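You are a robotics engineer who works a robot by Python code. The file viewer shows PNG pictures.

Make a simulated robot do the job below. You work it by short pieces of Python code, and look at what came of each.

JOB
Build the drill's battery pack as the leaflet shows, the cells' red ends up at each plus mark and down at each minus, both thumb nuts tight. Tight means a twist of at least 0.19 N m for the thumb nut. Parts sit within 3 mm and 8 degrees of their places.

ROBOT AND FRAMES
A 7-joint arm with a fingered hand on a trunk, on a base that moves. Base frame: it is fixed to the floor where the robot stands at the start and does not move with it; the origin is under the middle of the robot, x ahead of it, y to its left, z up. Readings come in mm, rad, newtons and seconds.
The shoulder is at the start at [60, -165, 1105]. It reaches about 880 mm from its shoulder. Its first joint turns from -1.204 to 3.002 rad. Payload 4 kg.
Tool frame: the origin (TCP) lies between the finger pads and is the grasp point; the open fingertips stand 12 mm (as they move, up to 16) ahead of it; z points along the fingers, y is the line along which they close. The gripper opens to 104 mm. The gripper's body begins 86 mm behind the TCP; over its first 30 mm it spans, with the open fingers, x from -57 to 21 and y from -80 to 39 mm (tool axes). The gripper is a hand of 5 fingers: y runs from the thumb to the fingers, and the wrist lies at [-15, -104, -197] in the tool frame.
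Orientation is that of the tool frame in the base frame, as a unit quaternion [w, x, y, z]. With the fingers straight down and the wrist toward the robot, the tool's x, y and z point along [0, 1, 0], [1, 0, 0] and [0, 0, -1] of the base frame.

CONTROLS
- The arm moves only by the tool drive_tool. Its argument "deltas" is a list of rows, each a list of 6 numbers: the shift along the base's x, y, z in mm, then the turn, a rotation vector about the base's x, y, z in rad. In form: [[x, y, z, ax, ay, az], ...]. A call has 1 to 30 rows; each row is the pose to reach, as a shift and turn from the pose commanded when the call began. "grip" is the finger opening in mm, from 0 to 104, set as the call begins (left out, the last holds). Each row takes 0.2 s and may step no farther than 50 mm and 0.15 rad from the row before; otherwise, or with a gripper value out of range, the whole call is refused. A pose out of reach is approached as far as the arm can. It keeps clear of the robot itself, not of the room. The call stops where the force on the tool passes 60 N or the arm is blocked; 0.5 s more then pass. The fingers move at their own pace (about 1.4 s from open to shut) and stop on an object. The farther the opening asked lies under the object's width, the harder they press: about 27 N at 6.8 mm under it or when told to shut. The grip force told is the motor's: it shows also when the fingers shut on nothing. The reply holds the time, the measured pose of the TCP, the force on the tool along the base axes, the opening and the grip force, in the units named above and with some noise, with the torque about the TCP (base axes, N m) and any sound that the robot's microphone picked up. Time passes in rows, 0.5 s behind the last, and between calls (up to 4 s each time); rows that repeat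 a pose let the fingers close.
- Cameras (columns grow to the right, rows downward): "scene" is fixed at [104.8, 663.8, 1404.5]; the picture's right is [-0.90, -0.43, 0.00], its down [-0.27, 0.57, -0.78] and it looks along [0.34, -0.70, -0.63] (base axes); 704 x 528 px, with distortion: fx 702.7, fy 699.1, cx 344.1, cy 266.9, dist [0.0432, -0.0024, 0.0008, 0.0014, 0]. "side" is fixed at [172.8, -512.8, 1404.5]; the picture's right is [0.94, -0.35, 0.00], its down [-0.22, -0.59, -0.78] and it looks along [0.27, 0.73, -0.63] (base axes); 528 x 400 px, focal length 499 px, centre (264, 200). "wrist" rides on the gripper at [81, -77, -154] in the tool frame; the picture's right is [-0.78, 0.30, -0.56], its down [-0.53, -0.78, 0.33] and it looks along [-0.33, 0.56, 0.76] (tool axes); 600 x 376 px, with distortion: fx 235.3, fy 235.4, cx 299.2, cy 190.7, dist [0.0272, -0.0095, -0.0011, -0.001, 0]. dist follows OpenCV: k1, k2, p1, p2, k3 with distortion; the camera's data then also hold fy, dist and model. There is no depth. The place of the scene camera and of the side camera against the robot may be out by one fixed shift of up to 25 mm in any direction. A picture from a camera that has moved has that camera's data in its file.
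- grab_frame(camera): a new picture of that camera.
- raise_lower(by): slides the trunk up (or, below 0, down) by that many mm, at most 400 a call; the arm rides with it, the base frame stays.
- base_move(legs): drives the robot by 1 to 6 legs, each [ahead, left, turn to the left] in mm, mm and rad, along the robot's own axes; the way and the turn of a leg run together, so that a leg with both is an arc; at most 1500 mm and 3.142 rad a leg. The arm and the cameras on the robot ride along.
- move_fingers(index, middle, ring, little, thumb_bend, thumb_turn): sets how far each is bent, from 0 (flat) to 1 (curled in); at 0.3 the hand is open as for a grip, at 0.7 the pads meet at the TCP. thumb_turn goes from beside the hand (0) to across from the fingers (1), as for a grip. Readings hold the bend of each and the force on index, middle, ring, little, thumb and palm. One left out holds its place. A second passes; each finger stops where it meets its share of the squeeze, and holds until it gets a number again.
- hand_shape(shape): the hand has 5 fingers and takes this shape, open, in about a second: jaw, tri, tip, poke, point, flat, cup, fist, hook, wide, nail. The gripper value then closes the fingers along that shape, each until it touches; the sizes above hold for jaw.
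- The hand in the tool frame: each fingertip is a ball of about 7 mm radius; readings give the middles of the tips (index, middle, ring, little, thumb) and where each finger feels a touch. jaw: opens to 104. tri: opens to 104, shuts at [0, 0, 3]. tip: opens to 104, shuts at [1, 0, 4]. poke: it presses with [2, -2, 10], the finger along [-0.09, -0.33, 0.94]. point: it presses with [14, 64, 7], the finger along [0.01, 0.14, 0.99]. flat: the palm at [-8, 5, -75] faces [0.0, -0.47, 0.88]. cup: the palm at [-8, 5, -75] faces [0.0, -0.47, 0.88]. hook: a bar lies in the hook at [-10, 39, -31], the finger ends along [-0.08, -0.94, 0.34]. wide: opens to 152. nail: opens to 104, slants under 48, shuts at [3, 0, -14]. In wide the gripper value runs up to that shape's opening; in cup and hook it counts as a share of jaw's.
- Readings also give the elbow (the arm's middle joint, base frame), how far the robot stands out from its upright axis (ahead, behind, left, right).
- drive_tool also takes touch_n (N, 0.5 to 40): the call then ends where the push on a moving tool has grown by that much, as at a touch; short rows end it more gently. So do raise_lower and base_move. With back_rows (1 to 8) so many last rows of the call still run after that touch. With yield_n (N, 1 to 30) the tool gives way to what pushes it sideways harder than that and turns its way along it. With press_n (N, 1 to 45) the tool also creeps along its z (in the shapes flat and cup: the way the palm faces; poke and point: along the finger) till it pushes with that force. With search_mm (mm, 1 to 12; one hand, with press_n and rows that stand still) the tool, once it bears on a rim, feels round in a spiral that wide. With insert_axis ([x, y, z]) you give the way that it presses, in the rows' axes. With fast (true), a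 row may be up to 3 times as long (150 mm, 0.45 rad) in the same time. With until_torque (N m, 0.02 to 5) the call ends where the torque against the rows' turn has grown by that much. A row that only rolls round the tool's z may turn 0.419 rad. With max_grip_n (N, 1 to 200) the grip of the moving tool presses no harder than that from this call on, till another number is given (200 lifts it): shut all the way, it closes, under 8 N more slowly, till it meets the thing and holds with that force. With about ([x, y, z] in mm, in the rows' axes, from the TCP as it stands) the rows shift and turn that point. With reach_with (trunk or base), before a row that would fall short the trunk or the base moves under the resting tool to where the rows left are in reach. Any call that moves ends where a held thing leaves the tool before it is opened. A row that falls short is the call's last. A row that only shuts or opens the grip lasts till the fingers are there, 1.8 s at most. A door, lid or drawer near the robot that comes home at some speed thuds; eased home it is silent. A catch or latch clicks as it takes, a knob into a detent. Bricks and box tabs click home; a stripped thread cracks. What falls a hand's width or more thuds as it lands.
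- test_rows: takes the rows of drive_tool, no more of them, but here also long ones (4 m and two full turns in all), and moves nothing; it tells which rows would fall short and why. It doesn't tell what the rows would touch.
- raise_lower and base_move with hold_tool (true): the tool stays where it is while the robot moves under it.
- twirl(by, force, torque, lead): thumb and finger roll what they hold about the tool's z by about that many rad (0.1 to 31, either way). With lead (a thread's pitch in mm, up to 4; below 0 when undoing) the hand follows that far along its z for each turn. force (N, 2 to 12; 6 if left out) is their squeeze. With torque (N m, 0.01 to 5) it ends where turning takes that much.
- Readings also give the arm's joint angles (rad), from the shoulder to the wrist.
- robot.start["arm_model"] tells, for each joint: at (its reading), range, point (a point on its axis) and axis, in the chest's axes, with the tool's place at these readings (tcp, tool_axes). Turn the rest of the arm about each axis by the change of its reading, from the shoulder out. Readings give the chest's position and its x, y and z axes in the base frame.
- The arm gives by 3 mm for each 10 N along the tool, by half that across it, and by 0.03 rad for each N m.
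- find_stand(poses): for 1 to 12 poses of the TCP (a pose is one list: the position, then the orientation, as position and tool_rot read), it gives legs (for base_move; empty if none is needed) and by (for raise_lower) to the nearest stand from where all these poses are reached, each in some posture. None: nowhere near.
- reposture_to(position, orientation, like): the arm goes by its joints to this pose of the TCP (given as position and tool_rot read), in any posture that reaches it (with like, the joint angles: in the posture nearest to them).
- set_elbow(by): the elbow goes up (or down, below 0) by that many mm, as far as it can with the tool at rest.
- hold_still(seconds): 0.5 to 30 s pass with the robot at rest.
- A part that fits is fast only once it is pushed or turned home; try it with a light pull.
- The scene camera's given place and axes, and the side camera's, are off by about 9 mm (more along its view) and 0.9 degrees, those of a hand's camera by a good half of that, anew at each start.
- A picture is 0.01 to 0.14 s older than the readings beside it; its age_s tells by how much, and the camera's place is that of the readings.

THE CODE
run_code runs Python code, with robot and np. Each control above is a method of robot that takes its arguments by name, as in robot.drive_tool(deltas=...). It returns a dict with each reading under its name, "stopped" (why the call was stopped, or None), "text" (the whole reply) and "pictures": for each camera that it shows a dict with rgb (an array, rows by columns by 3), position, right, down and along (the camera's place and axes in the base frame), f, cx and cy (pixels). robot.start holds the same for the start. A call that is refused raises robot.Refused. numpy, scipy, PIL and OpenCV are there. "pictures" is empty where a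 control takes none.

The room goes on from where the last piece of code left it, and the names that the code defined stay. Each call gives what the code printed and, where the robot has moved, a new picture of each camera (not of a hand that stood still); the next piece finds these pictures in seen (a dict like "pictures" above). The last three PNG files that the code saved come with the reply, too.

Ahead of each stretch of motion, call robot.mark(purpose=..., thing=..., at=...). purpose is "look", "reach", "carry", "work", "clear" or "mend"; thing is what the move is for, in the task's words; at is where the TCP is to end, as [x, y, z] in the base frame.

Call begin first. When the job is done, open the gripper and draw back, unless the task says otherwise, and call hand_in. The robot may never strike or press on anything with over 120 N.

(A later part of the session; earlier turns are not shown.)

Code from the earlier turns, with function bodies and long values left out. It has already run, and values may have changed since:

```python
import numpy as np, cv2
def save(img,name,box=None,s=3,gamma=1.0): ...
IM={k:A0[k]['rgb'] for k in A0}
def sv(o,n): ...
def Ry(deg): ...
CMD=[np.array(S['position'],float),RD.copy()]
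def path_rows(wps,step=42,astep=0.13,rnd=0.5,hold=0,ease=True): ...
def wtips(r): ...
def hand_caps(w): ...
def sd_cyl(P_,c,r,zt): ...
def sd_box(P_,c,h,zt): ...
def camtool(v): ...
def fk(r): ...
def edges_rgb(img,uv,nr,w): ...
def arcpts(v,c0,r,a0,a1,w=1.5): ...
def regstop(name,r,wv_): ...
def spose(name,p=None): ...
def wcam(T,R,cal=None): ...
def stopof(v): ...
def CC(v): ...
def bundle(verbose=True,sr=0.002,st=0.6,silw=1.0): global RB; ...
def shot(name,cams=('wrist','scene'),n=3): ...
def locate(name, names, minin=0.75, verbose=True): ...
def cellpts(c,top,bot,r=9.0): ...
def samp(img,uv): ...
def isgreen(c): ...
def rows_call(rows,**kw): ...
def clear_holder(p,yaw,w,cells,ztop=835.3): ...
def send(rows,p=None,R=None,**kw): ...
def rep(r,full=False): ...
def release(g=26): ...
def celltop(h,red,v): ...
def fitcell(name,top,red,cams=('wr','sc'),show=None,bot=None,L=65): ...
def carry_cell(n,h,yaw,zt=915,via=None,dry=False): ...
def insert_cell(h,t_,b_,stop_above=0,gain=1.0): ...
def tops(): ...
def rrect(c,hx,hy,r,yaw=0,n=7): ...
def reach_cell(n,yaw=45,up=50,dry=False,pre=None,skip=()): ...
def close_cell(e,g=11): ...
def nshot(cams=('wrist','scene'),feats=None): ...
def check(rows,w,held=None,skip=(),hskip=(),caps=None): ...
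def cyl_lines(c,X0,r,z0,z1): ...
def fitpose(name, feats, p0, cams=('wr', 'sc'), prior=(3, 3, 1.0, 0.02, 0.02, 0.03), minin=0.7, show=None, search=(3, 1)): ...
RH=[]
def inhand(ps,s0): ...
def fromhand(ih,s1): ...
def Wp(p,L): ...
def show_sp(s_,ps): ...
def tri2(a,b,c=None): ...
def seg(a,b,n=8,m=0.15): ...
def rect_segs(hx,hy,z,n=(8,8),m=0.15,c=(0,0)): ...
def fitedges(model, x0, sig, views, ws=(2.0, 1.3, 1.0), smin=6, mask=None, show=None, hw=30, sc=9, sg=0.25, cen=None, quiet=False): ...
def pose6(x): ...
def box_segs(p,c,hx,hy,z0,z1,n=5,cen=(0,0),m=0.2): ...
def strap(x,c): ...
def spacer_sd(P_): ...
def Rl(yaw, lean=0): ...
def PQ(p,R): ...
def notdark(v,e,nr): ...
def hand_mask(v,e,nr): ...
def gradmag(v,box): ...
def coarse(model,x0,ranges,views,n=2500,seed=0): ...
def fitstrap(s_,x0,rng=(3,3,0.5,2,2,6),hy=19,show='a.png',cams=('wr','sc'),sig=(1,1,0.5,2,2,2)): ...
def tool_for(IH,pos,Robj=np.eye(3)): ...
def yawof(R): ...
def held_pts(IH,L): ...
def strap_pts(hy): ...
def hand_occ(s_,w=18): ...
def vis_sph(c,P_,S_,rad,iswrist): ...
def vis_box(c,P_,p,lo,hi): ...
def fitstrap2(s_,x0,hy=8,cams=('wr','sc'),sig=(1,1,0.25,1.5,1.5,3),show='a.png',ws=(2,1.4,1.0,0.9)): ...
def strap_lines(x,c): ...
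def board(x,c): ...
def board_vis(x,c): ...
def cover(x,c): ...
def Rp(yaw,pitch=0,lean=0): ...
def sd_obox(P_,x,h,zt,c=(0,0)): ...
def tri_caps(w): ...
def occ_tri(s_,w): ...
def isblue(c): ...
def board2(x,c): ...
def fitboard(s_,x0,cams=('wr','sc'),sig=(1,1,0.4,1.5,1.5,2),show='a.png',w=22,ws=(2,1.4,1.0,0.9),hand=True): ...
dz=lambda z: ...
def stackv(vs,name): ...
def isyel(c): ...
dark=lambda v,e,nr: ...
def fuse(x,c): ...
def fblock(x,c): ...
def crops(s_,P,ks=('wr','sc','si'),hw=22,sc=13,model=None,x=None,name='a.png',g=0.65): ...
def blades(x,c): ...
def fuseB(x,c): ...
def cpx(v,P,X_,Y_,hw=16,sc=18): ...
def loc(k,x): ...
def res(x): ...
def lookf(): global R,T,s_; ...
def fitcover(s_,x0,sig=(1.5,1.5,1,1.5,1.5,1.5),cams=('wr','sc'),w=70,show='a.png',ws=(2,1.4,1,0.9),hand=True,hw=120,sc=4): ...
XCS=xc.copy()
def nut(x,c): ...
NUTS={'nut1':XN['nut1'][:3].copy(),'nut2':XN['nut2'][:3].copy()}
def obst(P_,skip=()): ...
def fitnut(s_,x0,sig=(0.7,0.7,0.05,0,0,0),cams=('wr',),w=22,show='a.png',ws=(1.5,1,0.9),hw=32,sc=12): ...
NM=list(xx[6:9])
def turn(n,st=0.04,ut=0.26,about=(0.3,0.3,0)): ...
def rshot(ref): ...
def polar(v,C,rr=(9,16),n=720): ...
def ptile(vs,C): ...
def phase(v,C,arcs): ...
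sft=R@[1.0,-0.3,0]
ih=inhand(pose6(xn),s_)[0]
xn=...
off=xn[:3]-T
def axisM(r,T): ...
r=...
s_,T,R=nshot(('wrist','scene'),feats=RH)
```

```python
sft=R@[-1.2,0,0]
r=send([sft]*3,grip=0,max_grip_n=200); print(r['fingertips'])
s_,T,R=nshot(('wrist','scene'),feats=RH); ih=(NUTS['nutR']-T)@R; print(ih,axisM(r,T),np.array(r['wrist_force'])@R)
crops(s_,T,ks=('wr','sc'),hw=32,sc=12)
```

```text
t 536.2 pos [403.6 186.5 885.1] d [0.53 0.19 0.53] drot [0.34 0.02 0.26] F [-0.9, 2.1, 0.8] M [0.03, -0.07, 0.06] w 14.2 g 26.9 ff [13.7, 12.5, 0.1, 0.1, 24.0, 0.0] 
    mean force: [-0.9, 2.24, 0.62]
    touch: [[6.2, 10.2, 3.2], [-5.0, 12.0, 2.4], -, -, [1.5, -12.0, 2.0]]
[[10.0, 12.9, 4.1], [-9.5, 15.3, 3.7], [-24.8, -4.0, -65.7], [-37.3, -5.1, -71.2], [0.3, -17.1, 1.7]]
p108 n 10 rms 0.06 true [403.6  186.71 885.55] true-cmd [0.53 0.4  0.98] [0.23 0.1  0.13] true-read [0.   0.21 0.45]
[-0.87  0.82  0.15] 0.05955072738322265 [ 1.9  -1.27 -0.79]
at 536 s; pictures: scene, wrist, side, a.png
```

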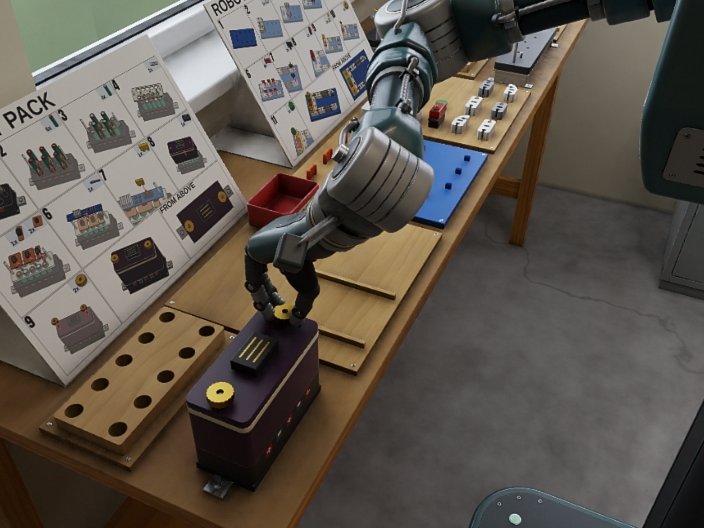

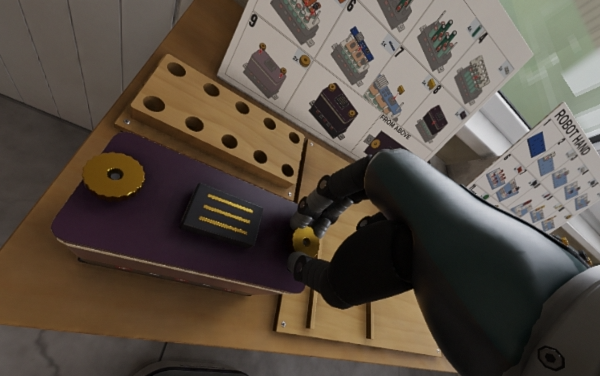

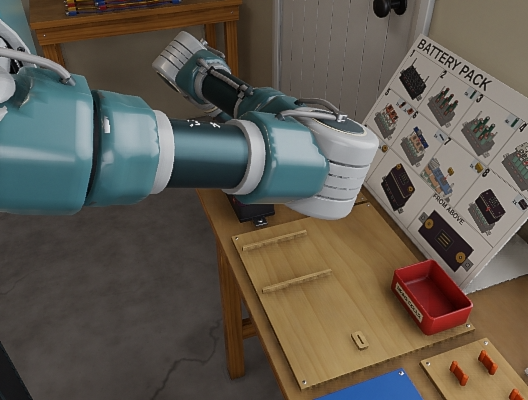

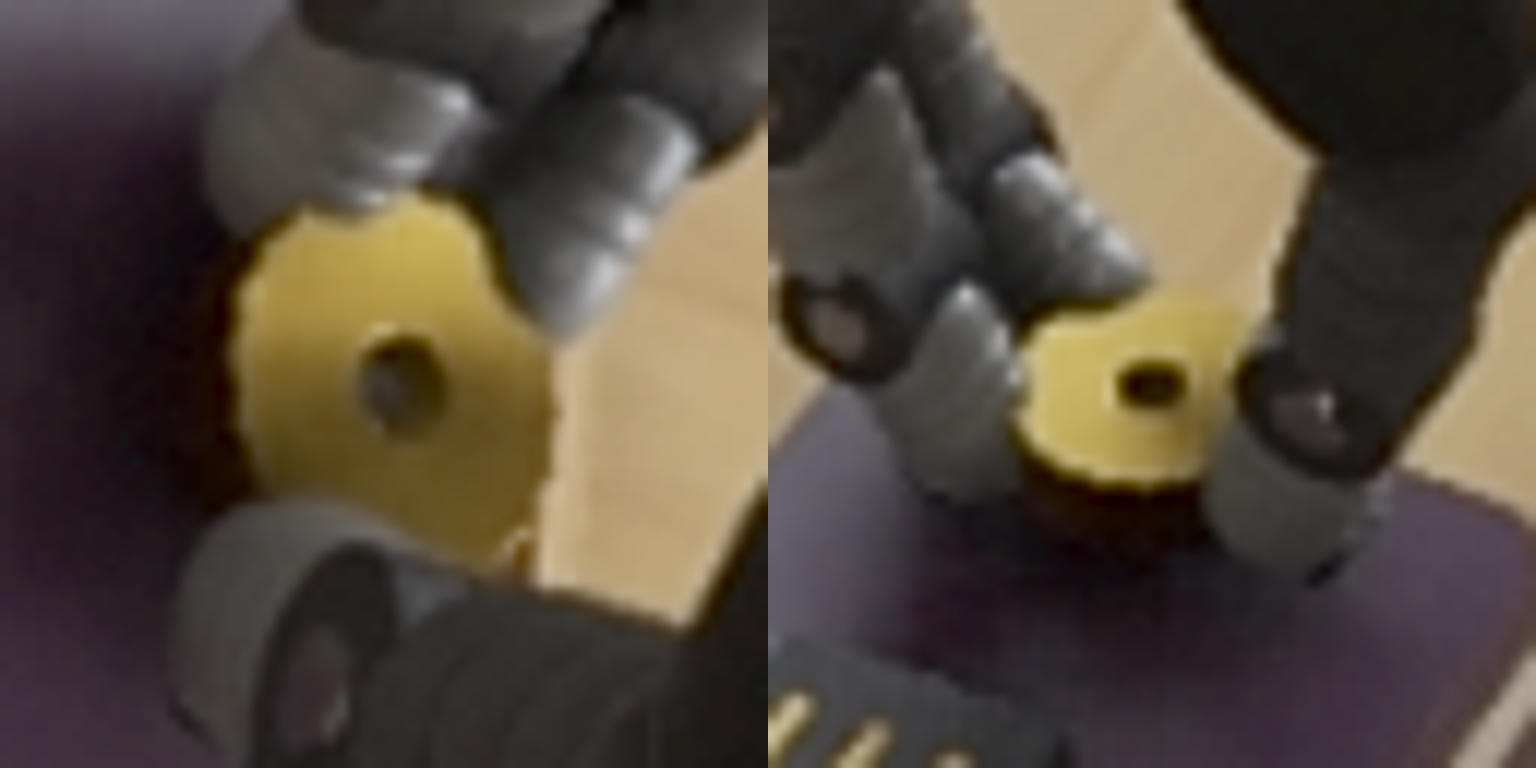

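```python
off=NUTS['nutR']-T; tot=0
for n_,st in[(3,0.035),(2,0.03),(2,0.03),(2,0.03),(2,0.03),(2,0.03)]:
    r=turn(n_,st=st,ut=0.25,about=(float(off[0]),float(off[1]),0)); tot+=n_*st
    s_,T,R=nshot(('wrist','scene'),feats=RH); ih=(NUTS['nutR']-T)@R; Mz=axisM(r,T); Ft=np.array(r['wrist_force'])@R
    print('   >>',round(tot,2),ih,round(Mz,3),Ft,phase(s_+'wr',NUTS['nutR'],[(62,122),(232,285)]))
    if Mz>=0.24 or abs(Ft[0])>6 or abs(ih[0])>2.2: break
crops(s_,T,ks=('wr','sc'),hw=32,sc=12)
```

```text
t 537.3 pos [403.7 186.7 885.1] d [0.63 0.39 0.53] drot [-0.08 -0.19  0.31] F [-0.7, 1.2, 0.0] M [0.0, -0.02, 0.08] w 13.1 g 27.2 ff [13.5, 12.7, 0.1, 0.0, 25.0, 0.0] 
    touch: [[6.8, 8.7, 3.3], [-5.4, 12.0, 4.0], -, -, [0.2, -12.2, 2.2]]
[[11.2, 12.2, 3.8], [-8.0, 14.9, 4.8], [-24.8, -4.0, -65.7], [-37.3, -5.1, -71.2], [-1.8, -17.0, 2.1]] turned -5.961664569074369 yaw -16.512327301120543
p109 n 10 rms 0.08 true [403.78 187.16 885.62] true-cmd [0.71 0.85 1.04] [-0.13 -0.22  0.18] true-read [0.08 0.46 0.52]
   >> 0.11 [-1.26  0.86  0.22] 0.08 [ 0.95 -1.01 -0.01] [(10.6, 0.21), (7.4, 0.24)]
t 538.1 pos [403.7 186.6 885. ] d [0.63 0.29 0.43] drot [-0.08 -0.18  0.15] F [-0.5, 1.4, 1.5] M [0.01, -0.01, 0.15] w 12.6 g 26.7 ff [14.4, 13.4, 0.0, 0.0, 25.7, 0.0] 
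    touch: [[7.9, 8.8, 3.5], [-5.6, 12.2, 3.6], -, -, [-1.4, -12.0, 1.7]]
[[10.3, 11.2, 4.2], [-6.7, 14.6, 4.3], [-24.8, -4.0, -65.7], [-37.3, -5.1, -71.2], [-2.6, -16.9, 1.5]] turned -3.597442578700065 yaw -20.109769879820607
p110 n 10 rms 0.07 true [403.67 186.82 885.59] true-cmd [0.6  0.51 1.01] [-0.03 -0.14 -0.02] true-read [-0.03  0.22  0.59]
   >> 0.17 [-0.85  0.93  0.19] 0.15 [ 1.14 -0.95 -1.51] [(9.3, 0.22), (8.0, 0.26)]
t 538.8 pos [404.1 187.4 885.3] d [1.03 1.09 0.73] drot [-0.05 -0.03  0.44] F [0.3, 1.8, -0.3] M [0.0, -0.03, 0.31] w 12.6 g 26.7 ff [20.3, 14.9, 0.1, 0.0, 27.3, 0.0] 
    touch: [[6.8, 9.5, 3.8], [-4.6, 11.7, 3.7], -, -, [-0.7, -12.8, 2.9]]
[[10.2, 12.1, 3.4], [-6.7, 14.6, 4.3], [-24.8, -4.0, -65.7], [-37.3, -5.1, -71.2], [-2.6, -16.9, 1.5]] turned -3.1457578989167096 yaw -23.255527778737317
p111 n 10 rms 0.07 true [404.1  187.75 885.84] true-cmd [1.03 1.45 1.27] [-0.05 -0.04  0.43] true-read [-0.    0.35  0.54]
   >> 0.23 [-1.83  0.95  0.45] 0.309 [ 1.77 -0.44  0.3 ] [(7.3, 0.22), (5.2, 0.15)]
at 539 s; pictures: scene, wrist, side, a.png
```

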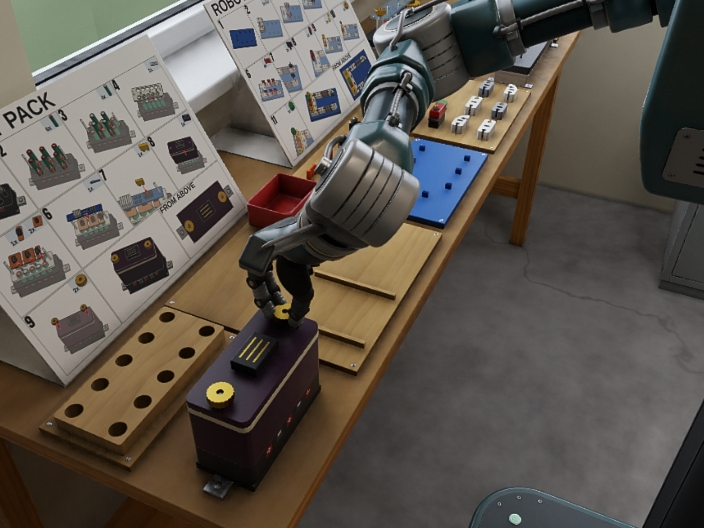

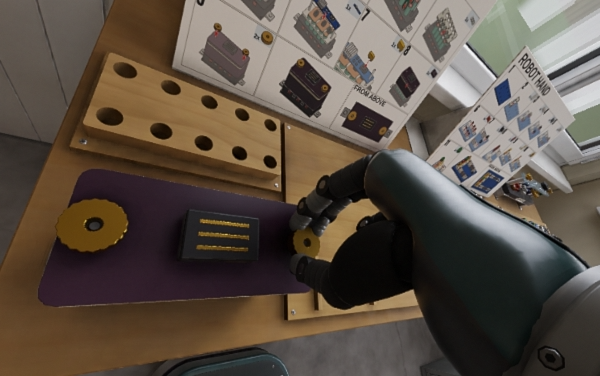

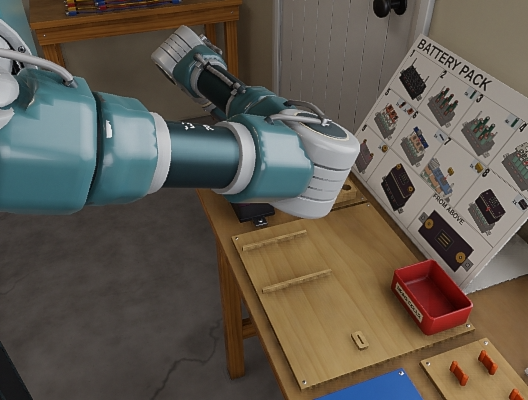

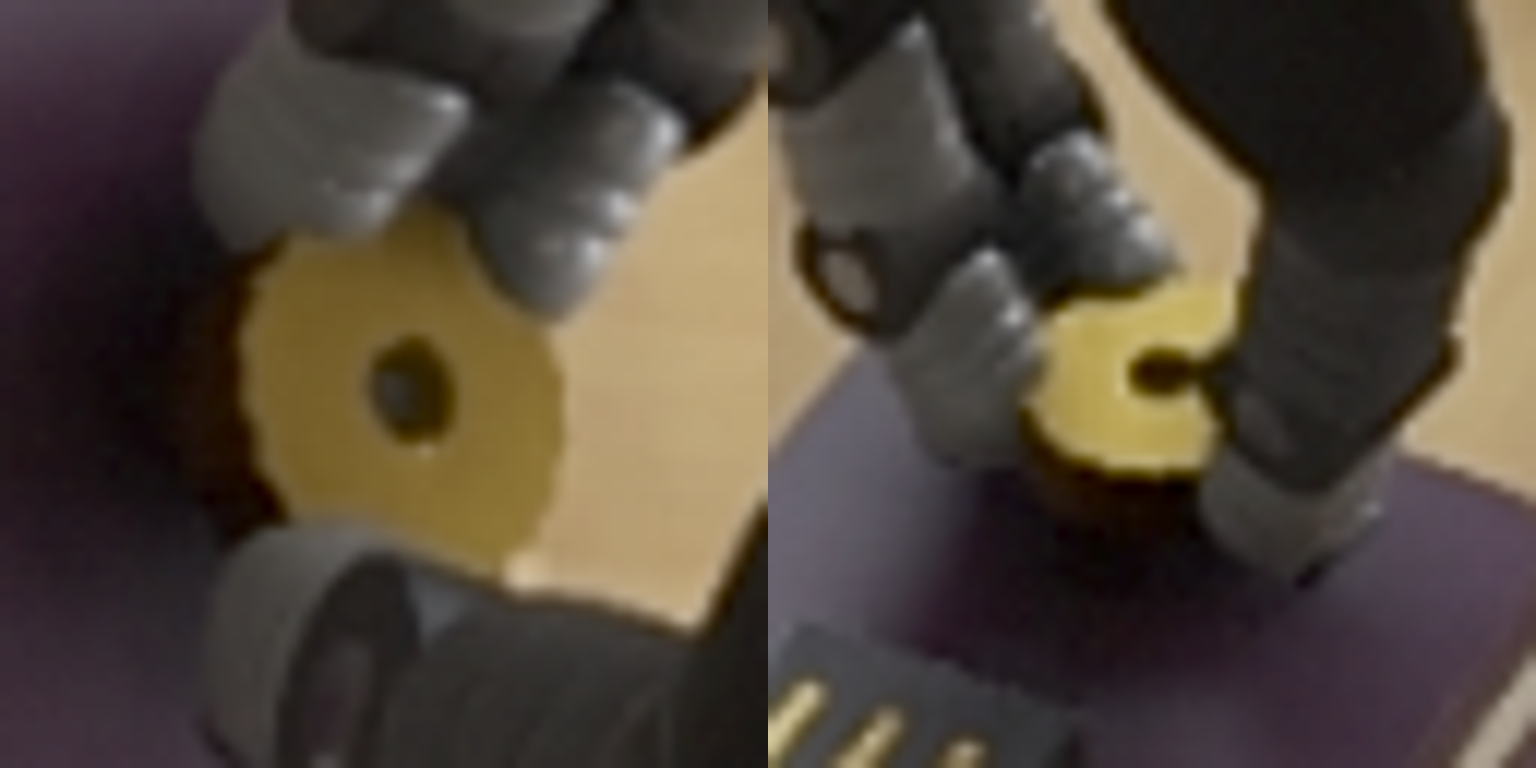

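```python
r=robot.hold_still(seconds=0.5); rep(r); print(axisM(r,T))
for v in('p86wr','p87wr','p88wr','p89wr','p93wr','p97wr','p99wr','p103wr','p111wr'):
    print(v,phase(v,NUTS['nutL'],[(135,185),(275,325),(0,40)] if v[1]=='8' else [(150,215),(285,350),(0,40)]))
```

```text
t 539.3 pos [403.9 187.3 885.3] d [0.83 0.99 0.73] drot [ 0.01 -0.12  0.44] F [0.5, 2.5, 0.1] M [0.0, -0.04, 0.26] w 12.6 g 27.1 ff [20.7, 15.0, 0.1, 0.1, 28.0, 0.1] 
    mean force: [0.34, 2.0, -0.04]
    touch: [[7.8, 10.9, 3.4], [-4.1, 11.7, 4.4], -, -, [0.4, -11.6, 1.6]]
0.25859020270570937
p86wr [(0.1, 0.26), (16.6, 0.16), (17.0, 0.18)]
p87wr [(16.9, 0.24), (17.7, 0.22), (12.1, 0.35)]
p88wr [(9.4, 0.28), (7.0, 0.18), (2.8, 0.31)]
p89wr [(6.9, 0.1), (14.9, 0.16), (12.0, 0.32)]
p93wr [(11.6, 0.2), (10.5, 0.16), (11.5, 0.23)]
p97wr [(11.2, 0.27), (11.2, 0.22), (11.7, 0.25)]
p99wr [(10.3, 0.27), (12.2, 0.23), (11.9, 0.26)]
p103wr [(11.0, 0.24), (11.9, 0.21), (11.9, 0.27)]
p111wr [(9.8, 0.27), (12.2, 0.17), (12.9, 0.25)]
at 539 s; pictures: scene, wrist, side
```

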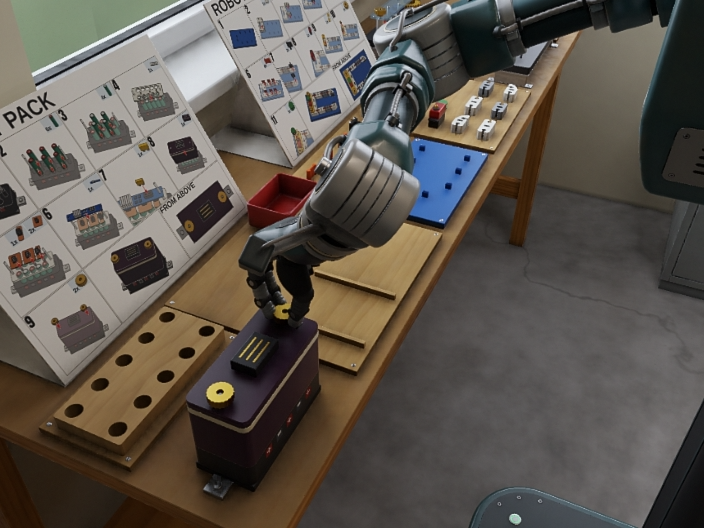

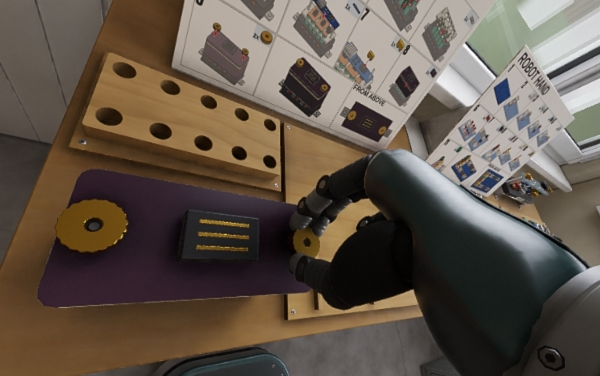

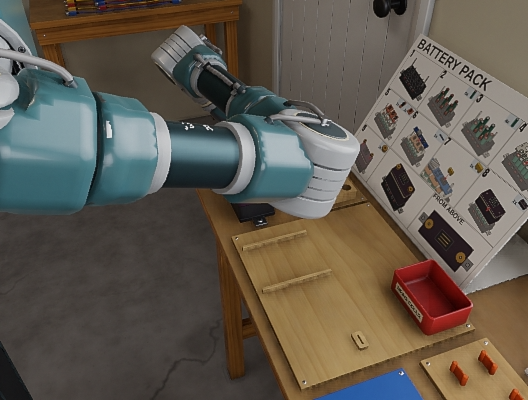

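```python
c0=CMD[0].copy()
end=np.array([335,70,985.])
robot.mark(purpose='clear',thing='thumb nut',at=end.tolist())
rows,p_,R_=path_rows([(c0+[0,0,2],None,1.5),(c0+[0,0,45],None,18),(end,Ry(-8))])
m=check(rows,40,skip=('cover','nutR','sR'),caps=tri_caps); tr=robot.test_rows(deltas=rows.round(4).tolist())['text']; print(rows[:5].round(1),tr)
if m>3 and tr.startswith('every row'):
    r=send(rows,grip=40)
    s_,T,R=nshot(('wrist','scene','side'),feats=RH)
    xc=fitcover(s_,XCS,cams=('wr','sc'),hand=False,show=None,sig=(0.7,0.7,1,1,1,1))
    for k in('nutL','nutR'):
        xn=fitedges(nut,np.r_[NUTS[k],0,0,0,NM],[0.7,0.7,0.7,2,2,0,0,0,0],[s_+'wr',s_+'sc'],ws=(1.5,1,0.9)); print(k,phase(s_+'wr',NUTS[k],[(100,170),(280,350)]))
    save(IM[s_+'sc'],'a.png',(90,200,420,520),4,0.75); save(IM[s_+'wr'],'b.png',None,2.5,0.75)
```

```text
rows 9 clear [('block', 22.3, 0.2), ('nutL', 92.6, 0.2), ('sL', 103.4, 0.0), ('table', 104.9, 0.0), ('rack', 110.2, 0.0)]
[[  0.    0.    0.8   0.    0.    0. ]
 [  0.    0.    5.2   0.    0.    0. ]
 [ -0.   -0.   18.3   0.    0.    0. ]
 [ -0.6  -1.   34.5   0.    0.    0. ]
 [ -8.  -13.6  50.1   0.    0.    0. ]] every row is in reach
fingertips at the last pose, as now bent (base frame): [[350.0, 77.0, 982.0], [352.0, 60.0, 982.0], [329.0, 44.0, 1051.0], [327.0, 33.0, 1057.0], [320.0, 69.0, 984.0]]
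t 542.8 pos [336.6  68.5 987.6] d [ 1.6 -1.5  2.6] drot [ 0.   -0.    0.13] F [0.9, 0.3, 0.3] M [-0.02, 0.01, 0.0] w 40.1 g 0.0 ff [0.1, 0.0, 0.0, 0.0, 0.0, 0.0] 
p112 n 10 rms 0.08 true [335.84  68.84 986.24] true-cmd [ 0.84 -1.16  1.24] [0.03 0.04 0.  ] true-read [-0.76  0.34 -1.36]
fit [403.42 250.45 872.37   0.65   0.31   0.38  35.82  78.02  70.59  13.81  23.81  12.43  -0.69] n {'p112wr': 135, 'p112sc': 157} med 0.74
L [[ 1.42 -0.85  9.79]] R [[ 0.57 -0.87 11.24]] rim centre [[-1.36  1.63  0.99]]
fit [404.4  313.38 885.15   0.45  -2.14   0.    12.69   8.55   3.31] n {'p112wr': 37, 'p112sc': 62} med 0.66
nutL [(0.0, 0.0), (12.5, 0.19)]
fit [404.35 185.44 885.17  -0.14  -1.82   0.    12.69   8.55   3.31] n {'p112wr': 59, 'p112sc': 56} med 0.57
nutR [(7.4, 0.17), (4.8, 0.12)]
at 543 s; pictures: scene, wrist, side, a.png, b.png
```

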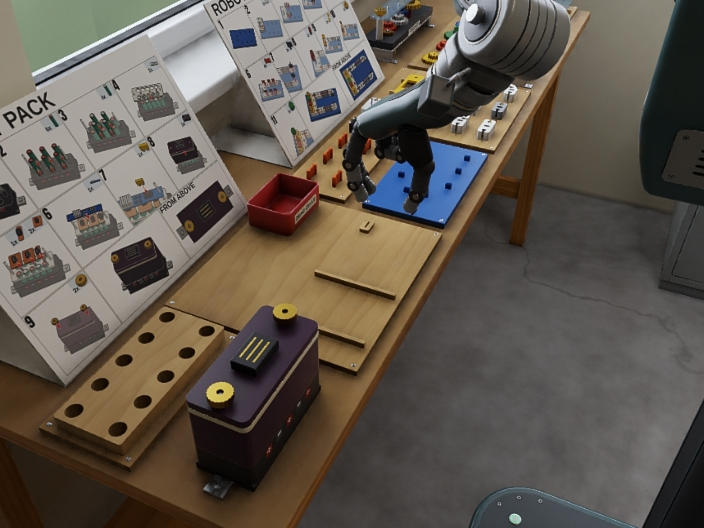

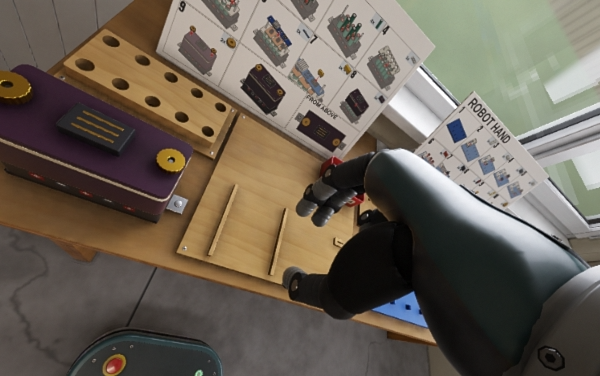

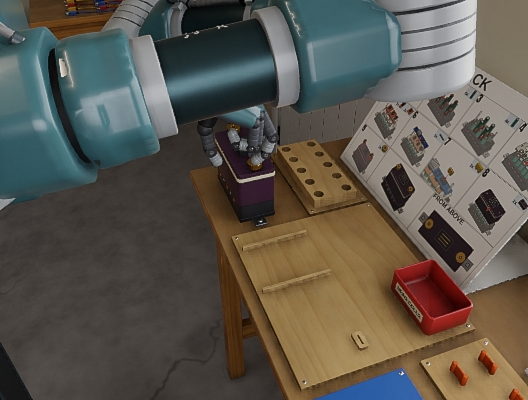

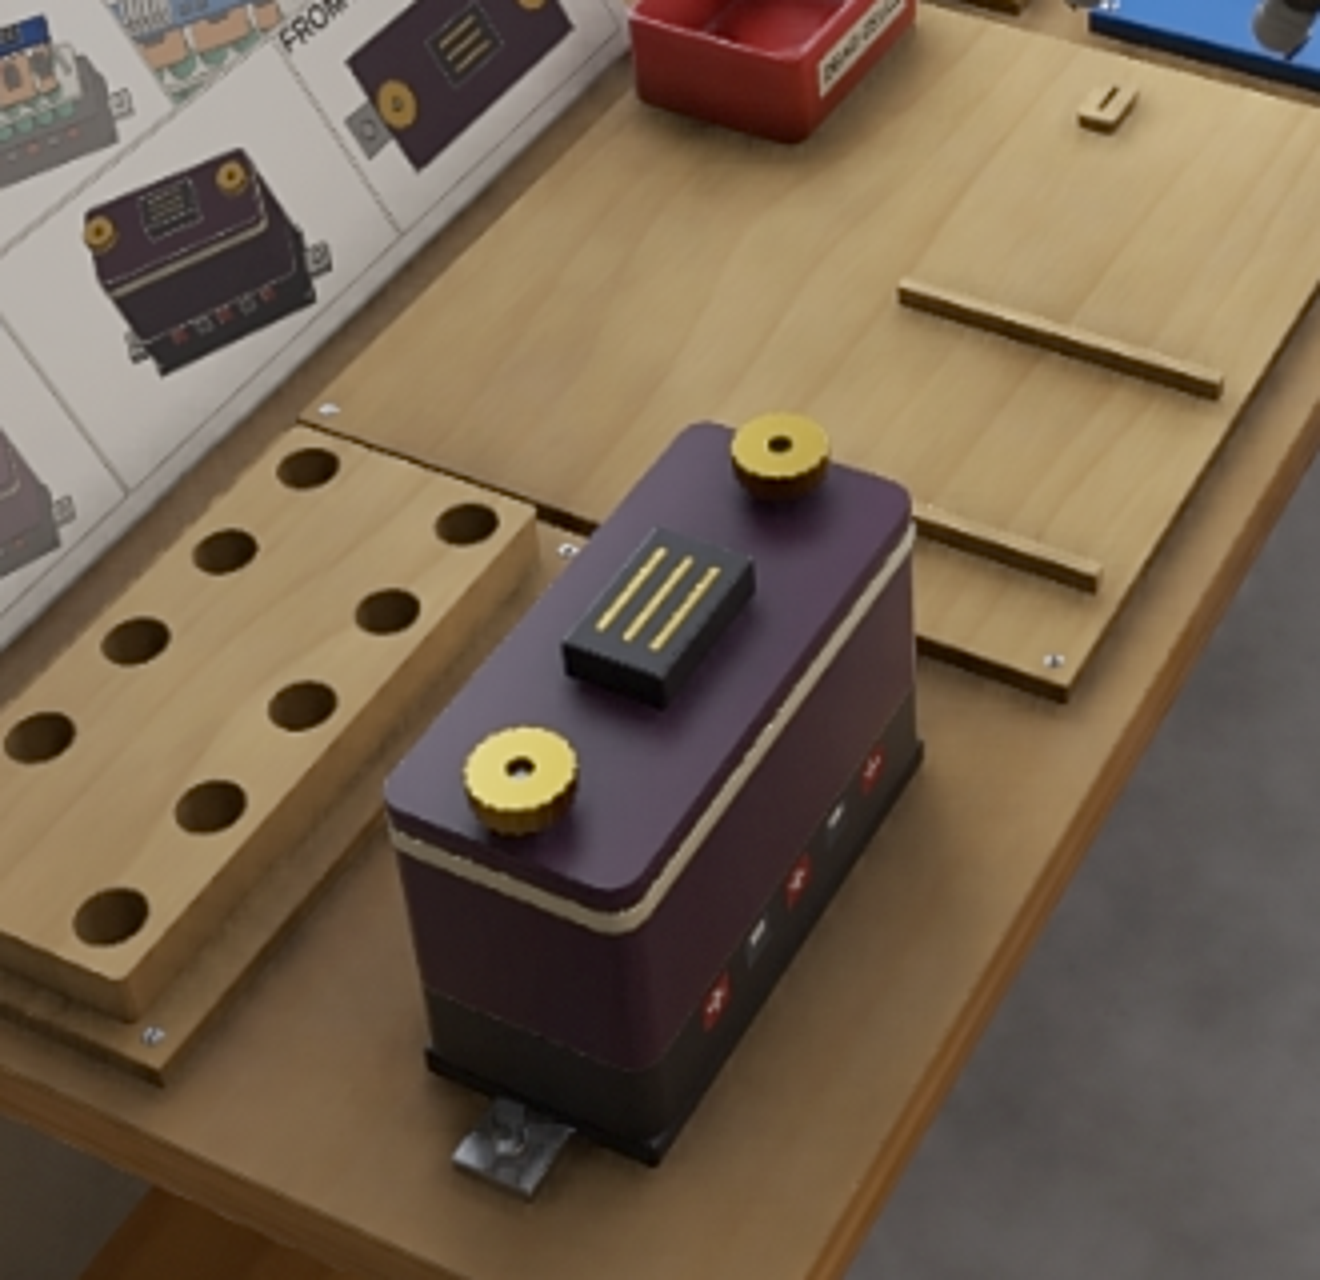

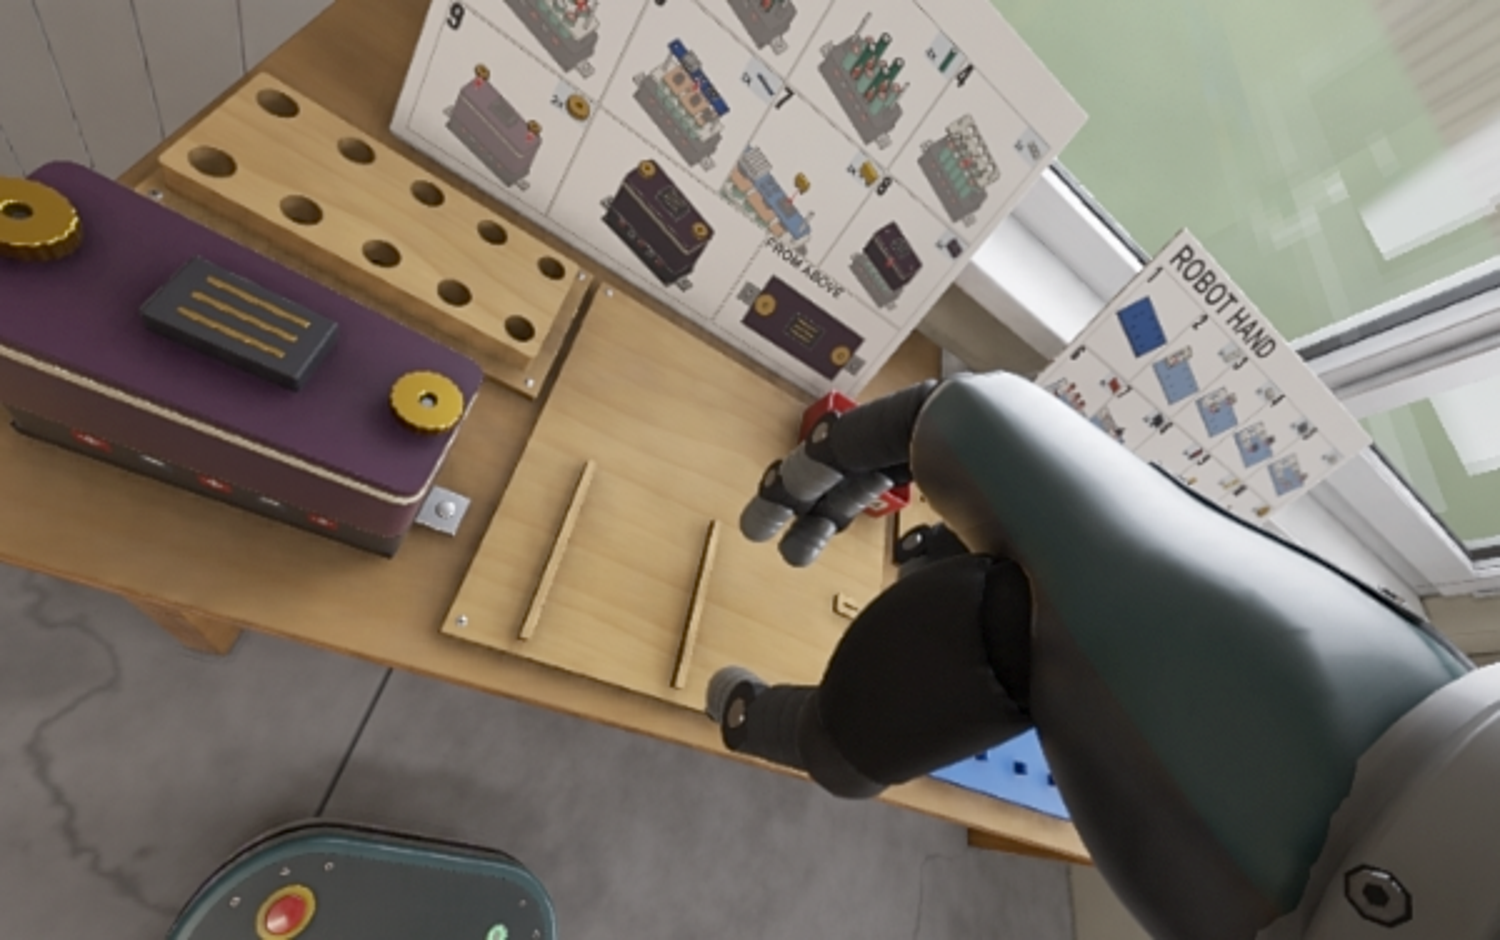

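```python
a=IM['scene'].astype(float); b=IM[s_+'sc'].astype(float); b*=np.median(a)/np.median(b)
sv(np.hstack([IM['scene'],np.clip(128+2*(b-a),0,255).astype(np.uint8)]),'a.png')
```

```text
at 543 s; pictures: a.png
```

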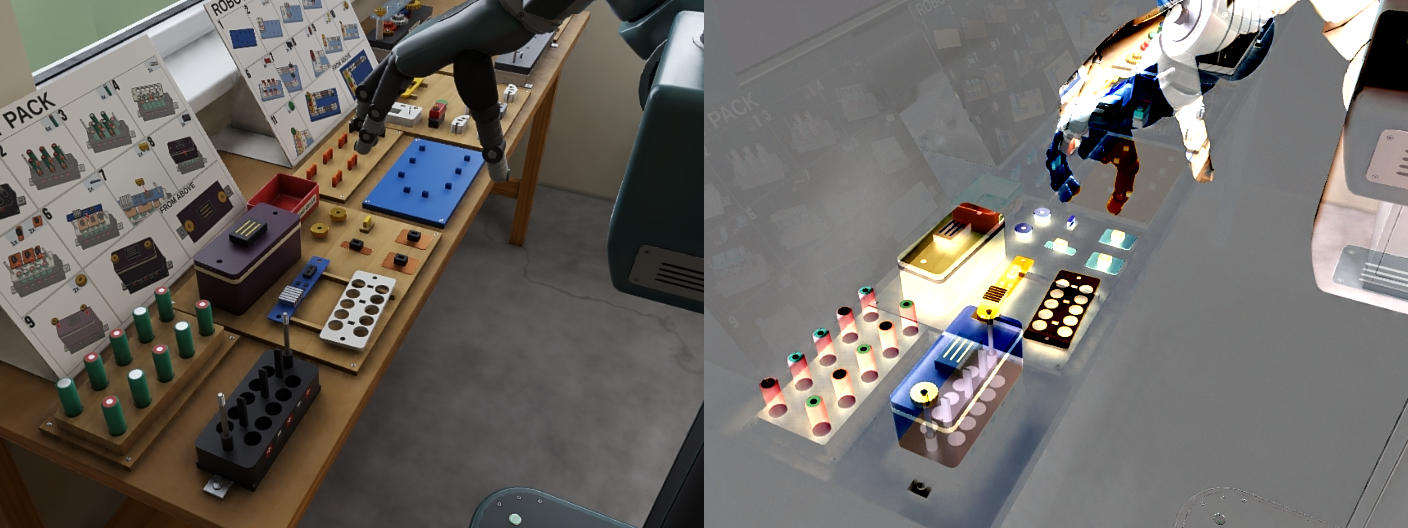

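Request:
hand_in()

```text
Handed in.
```

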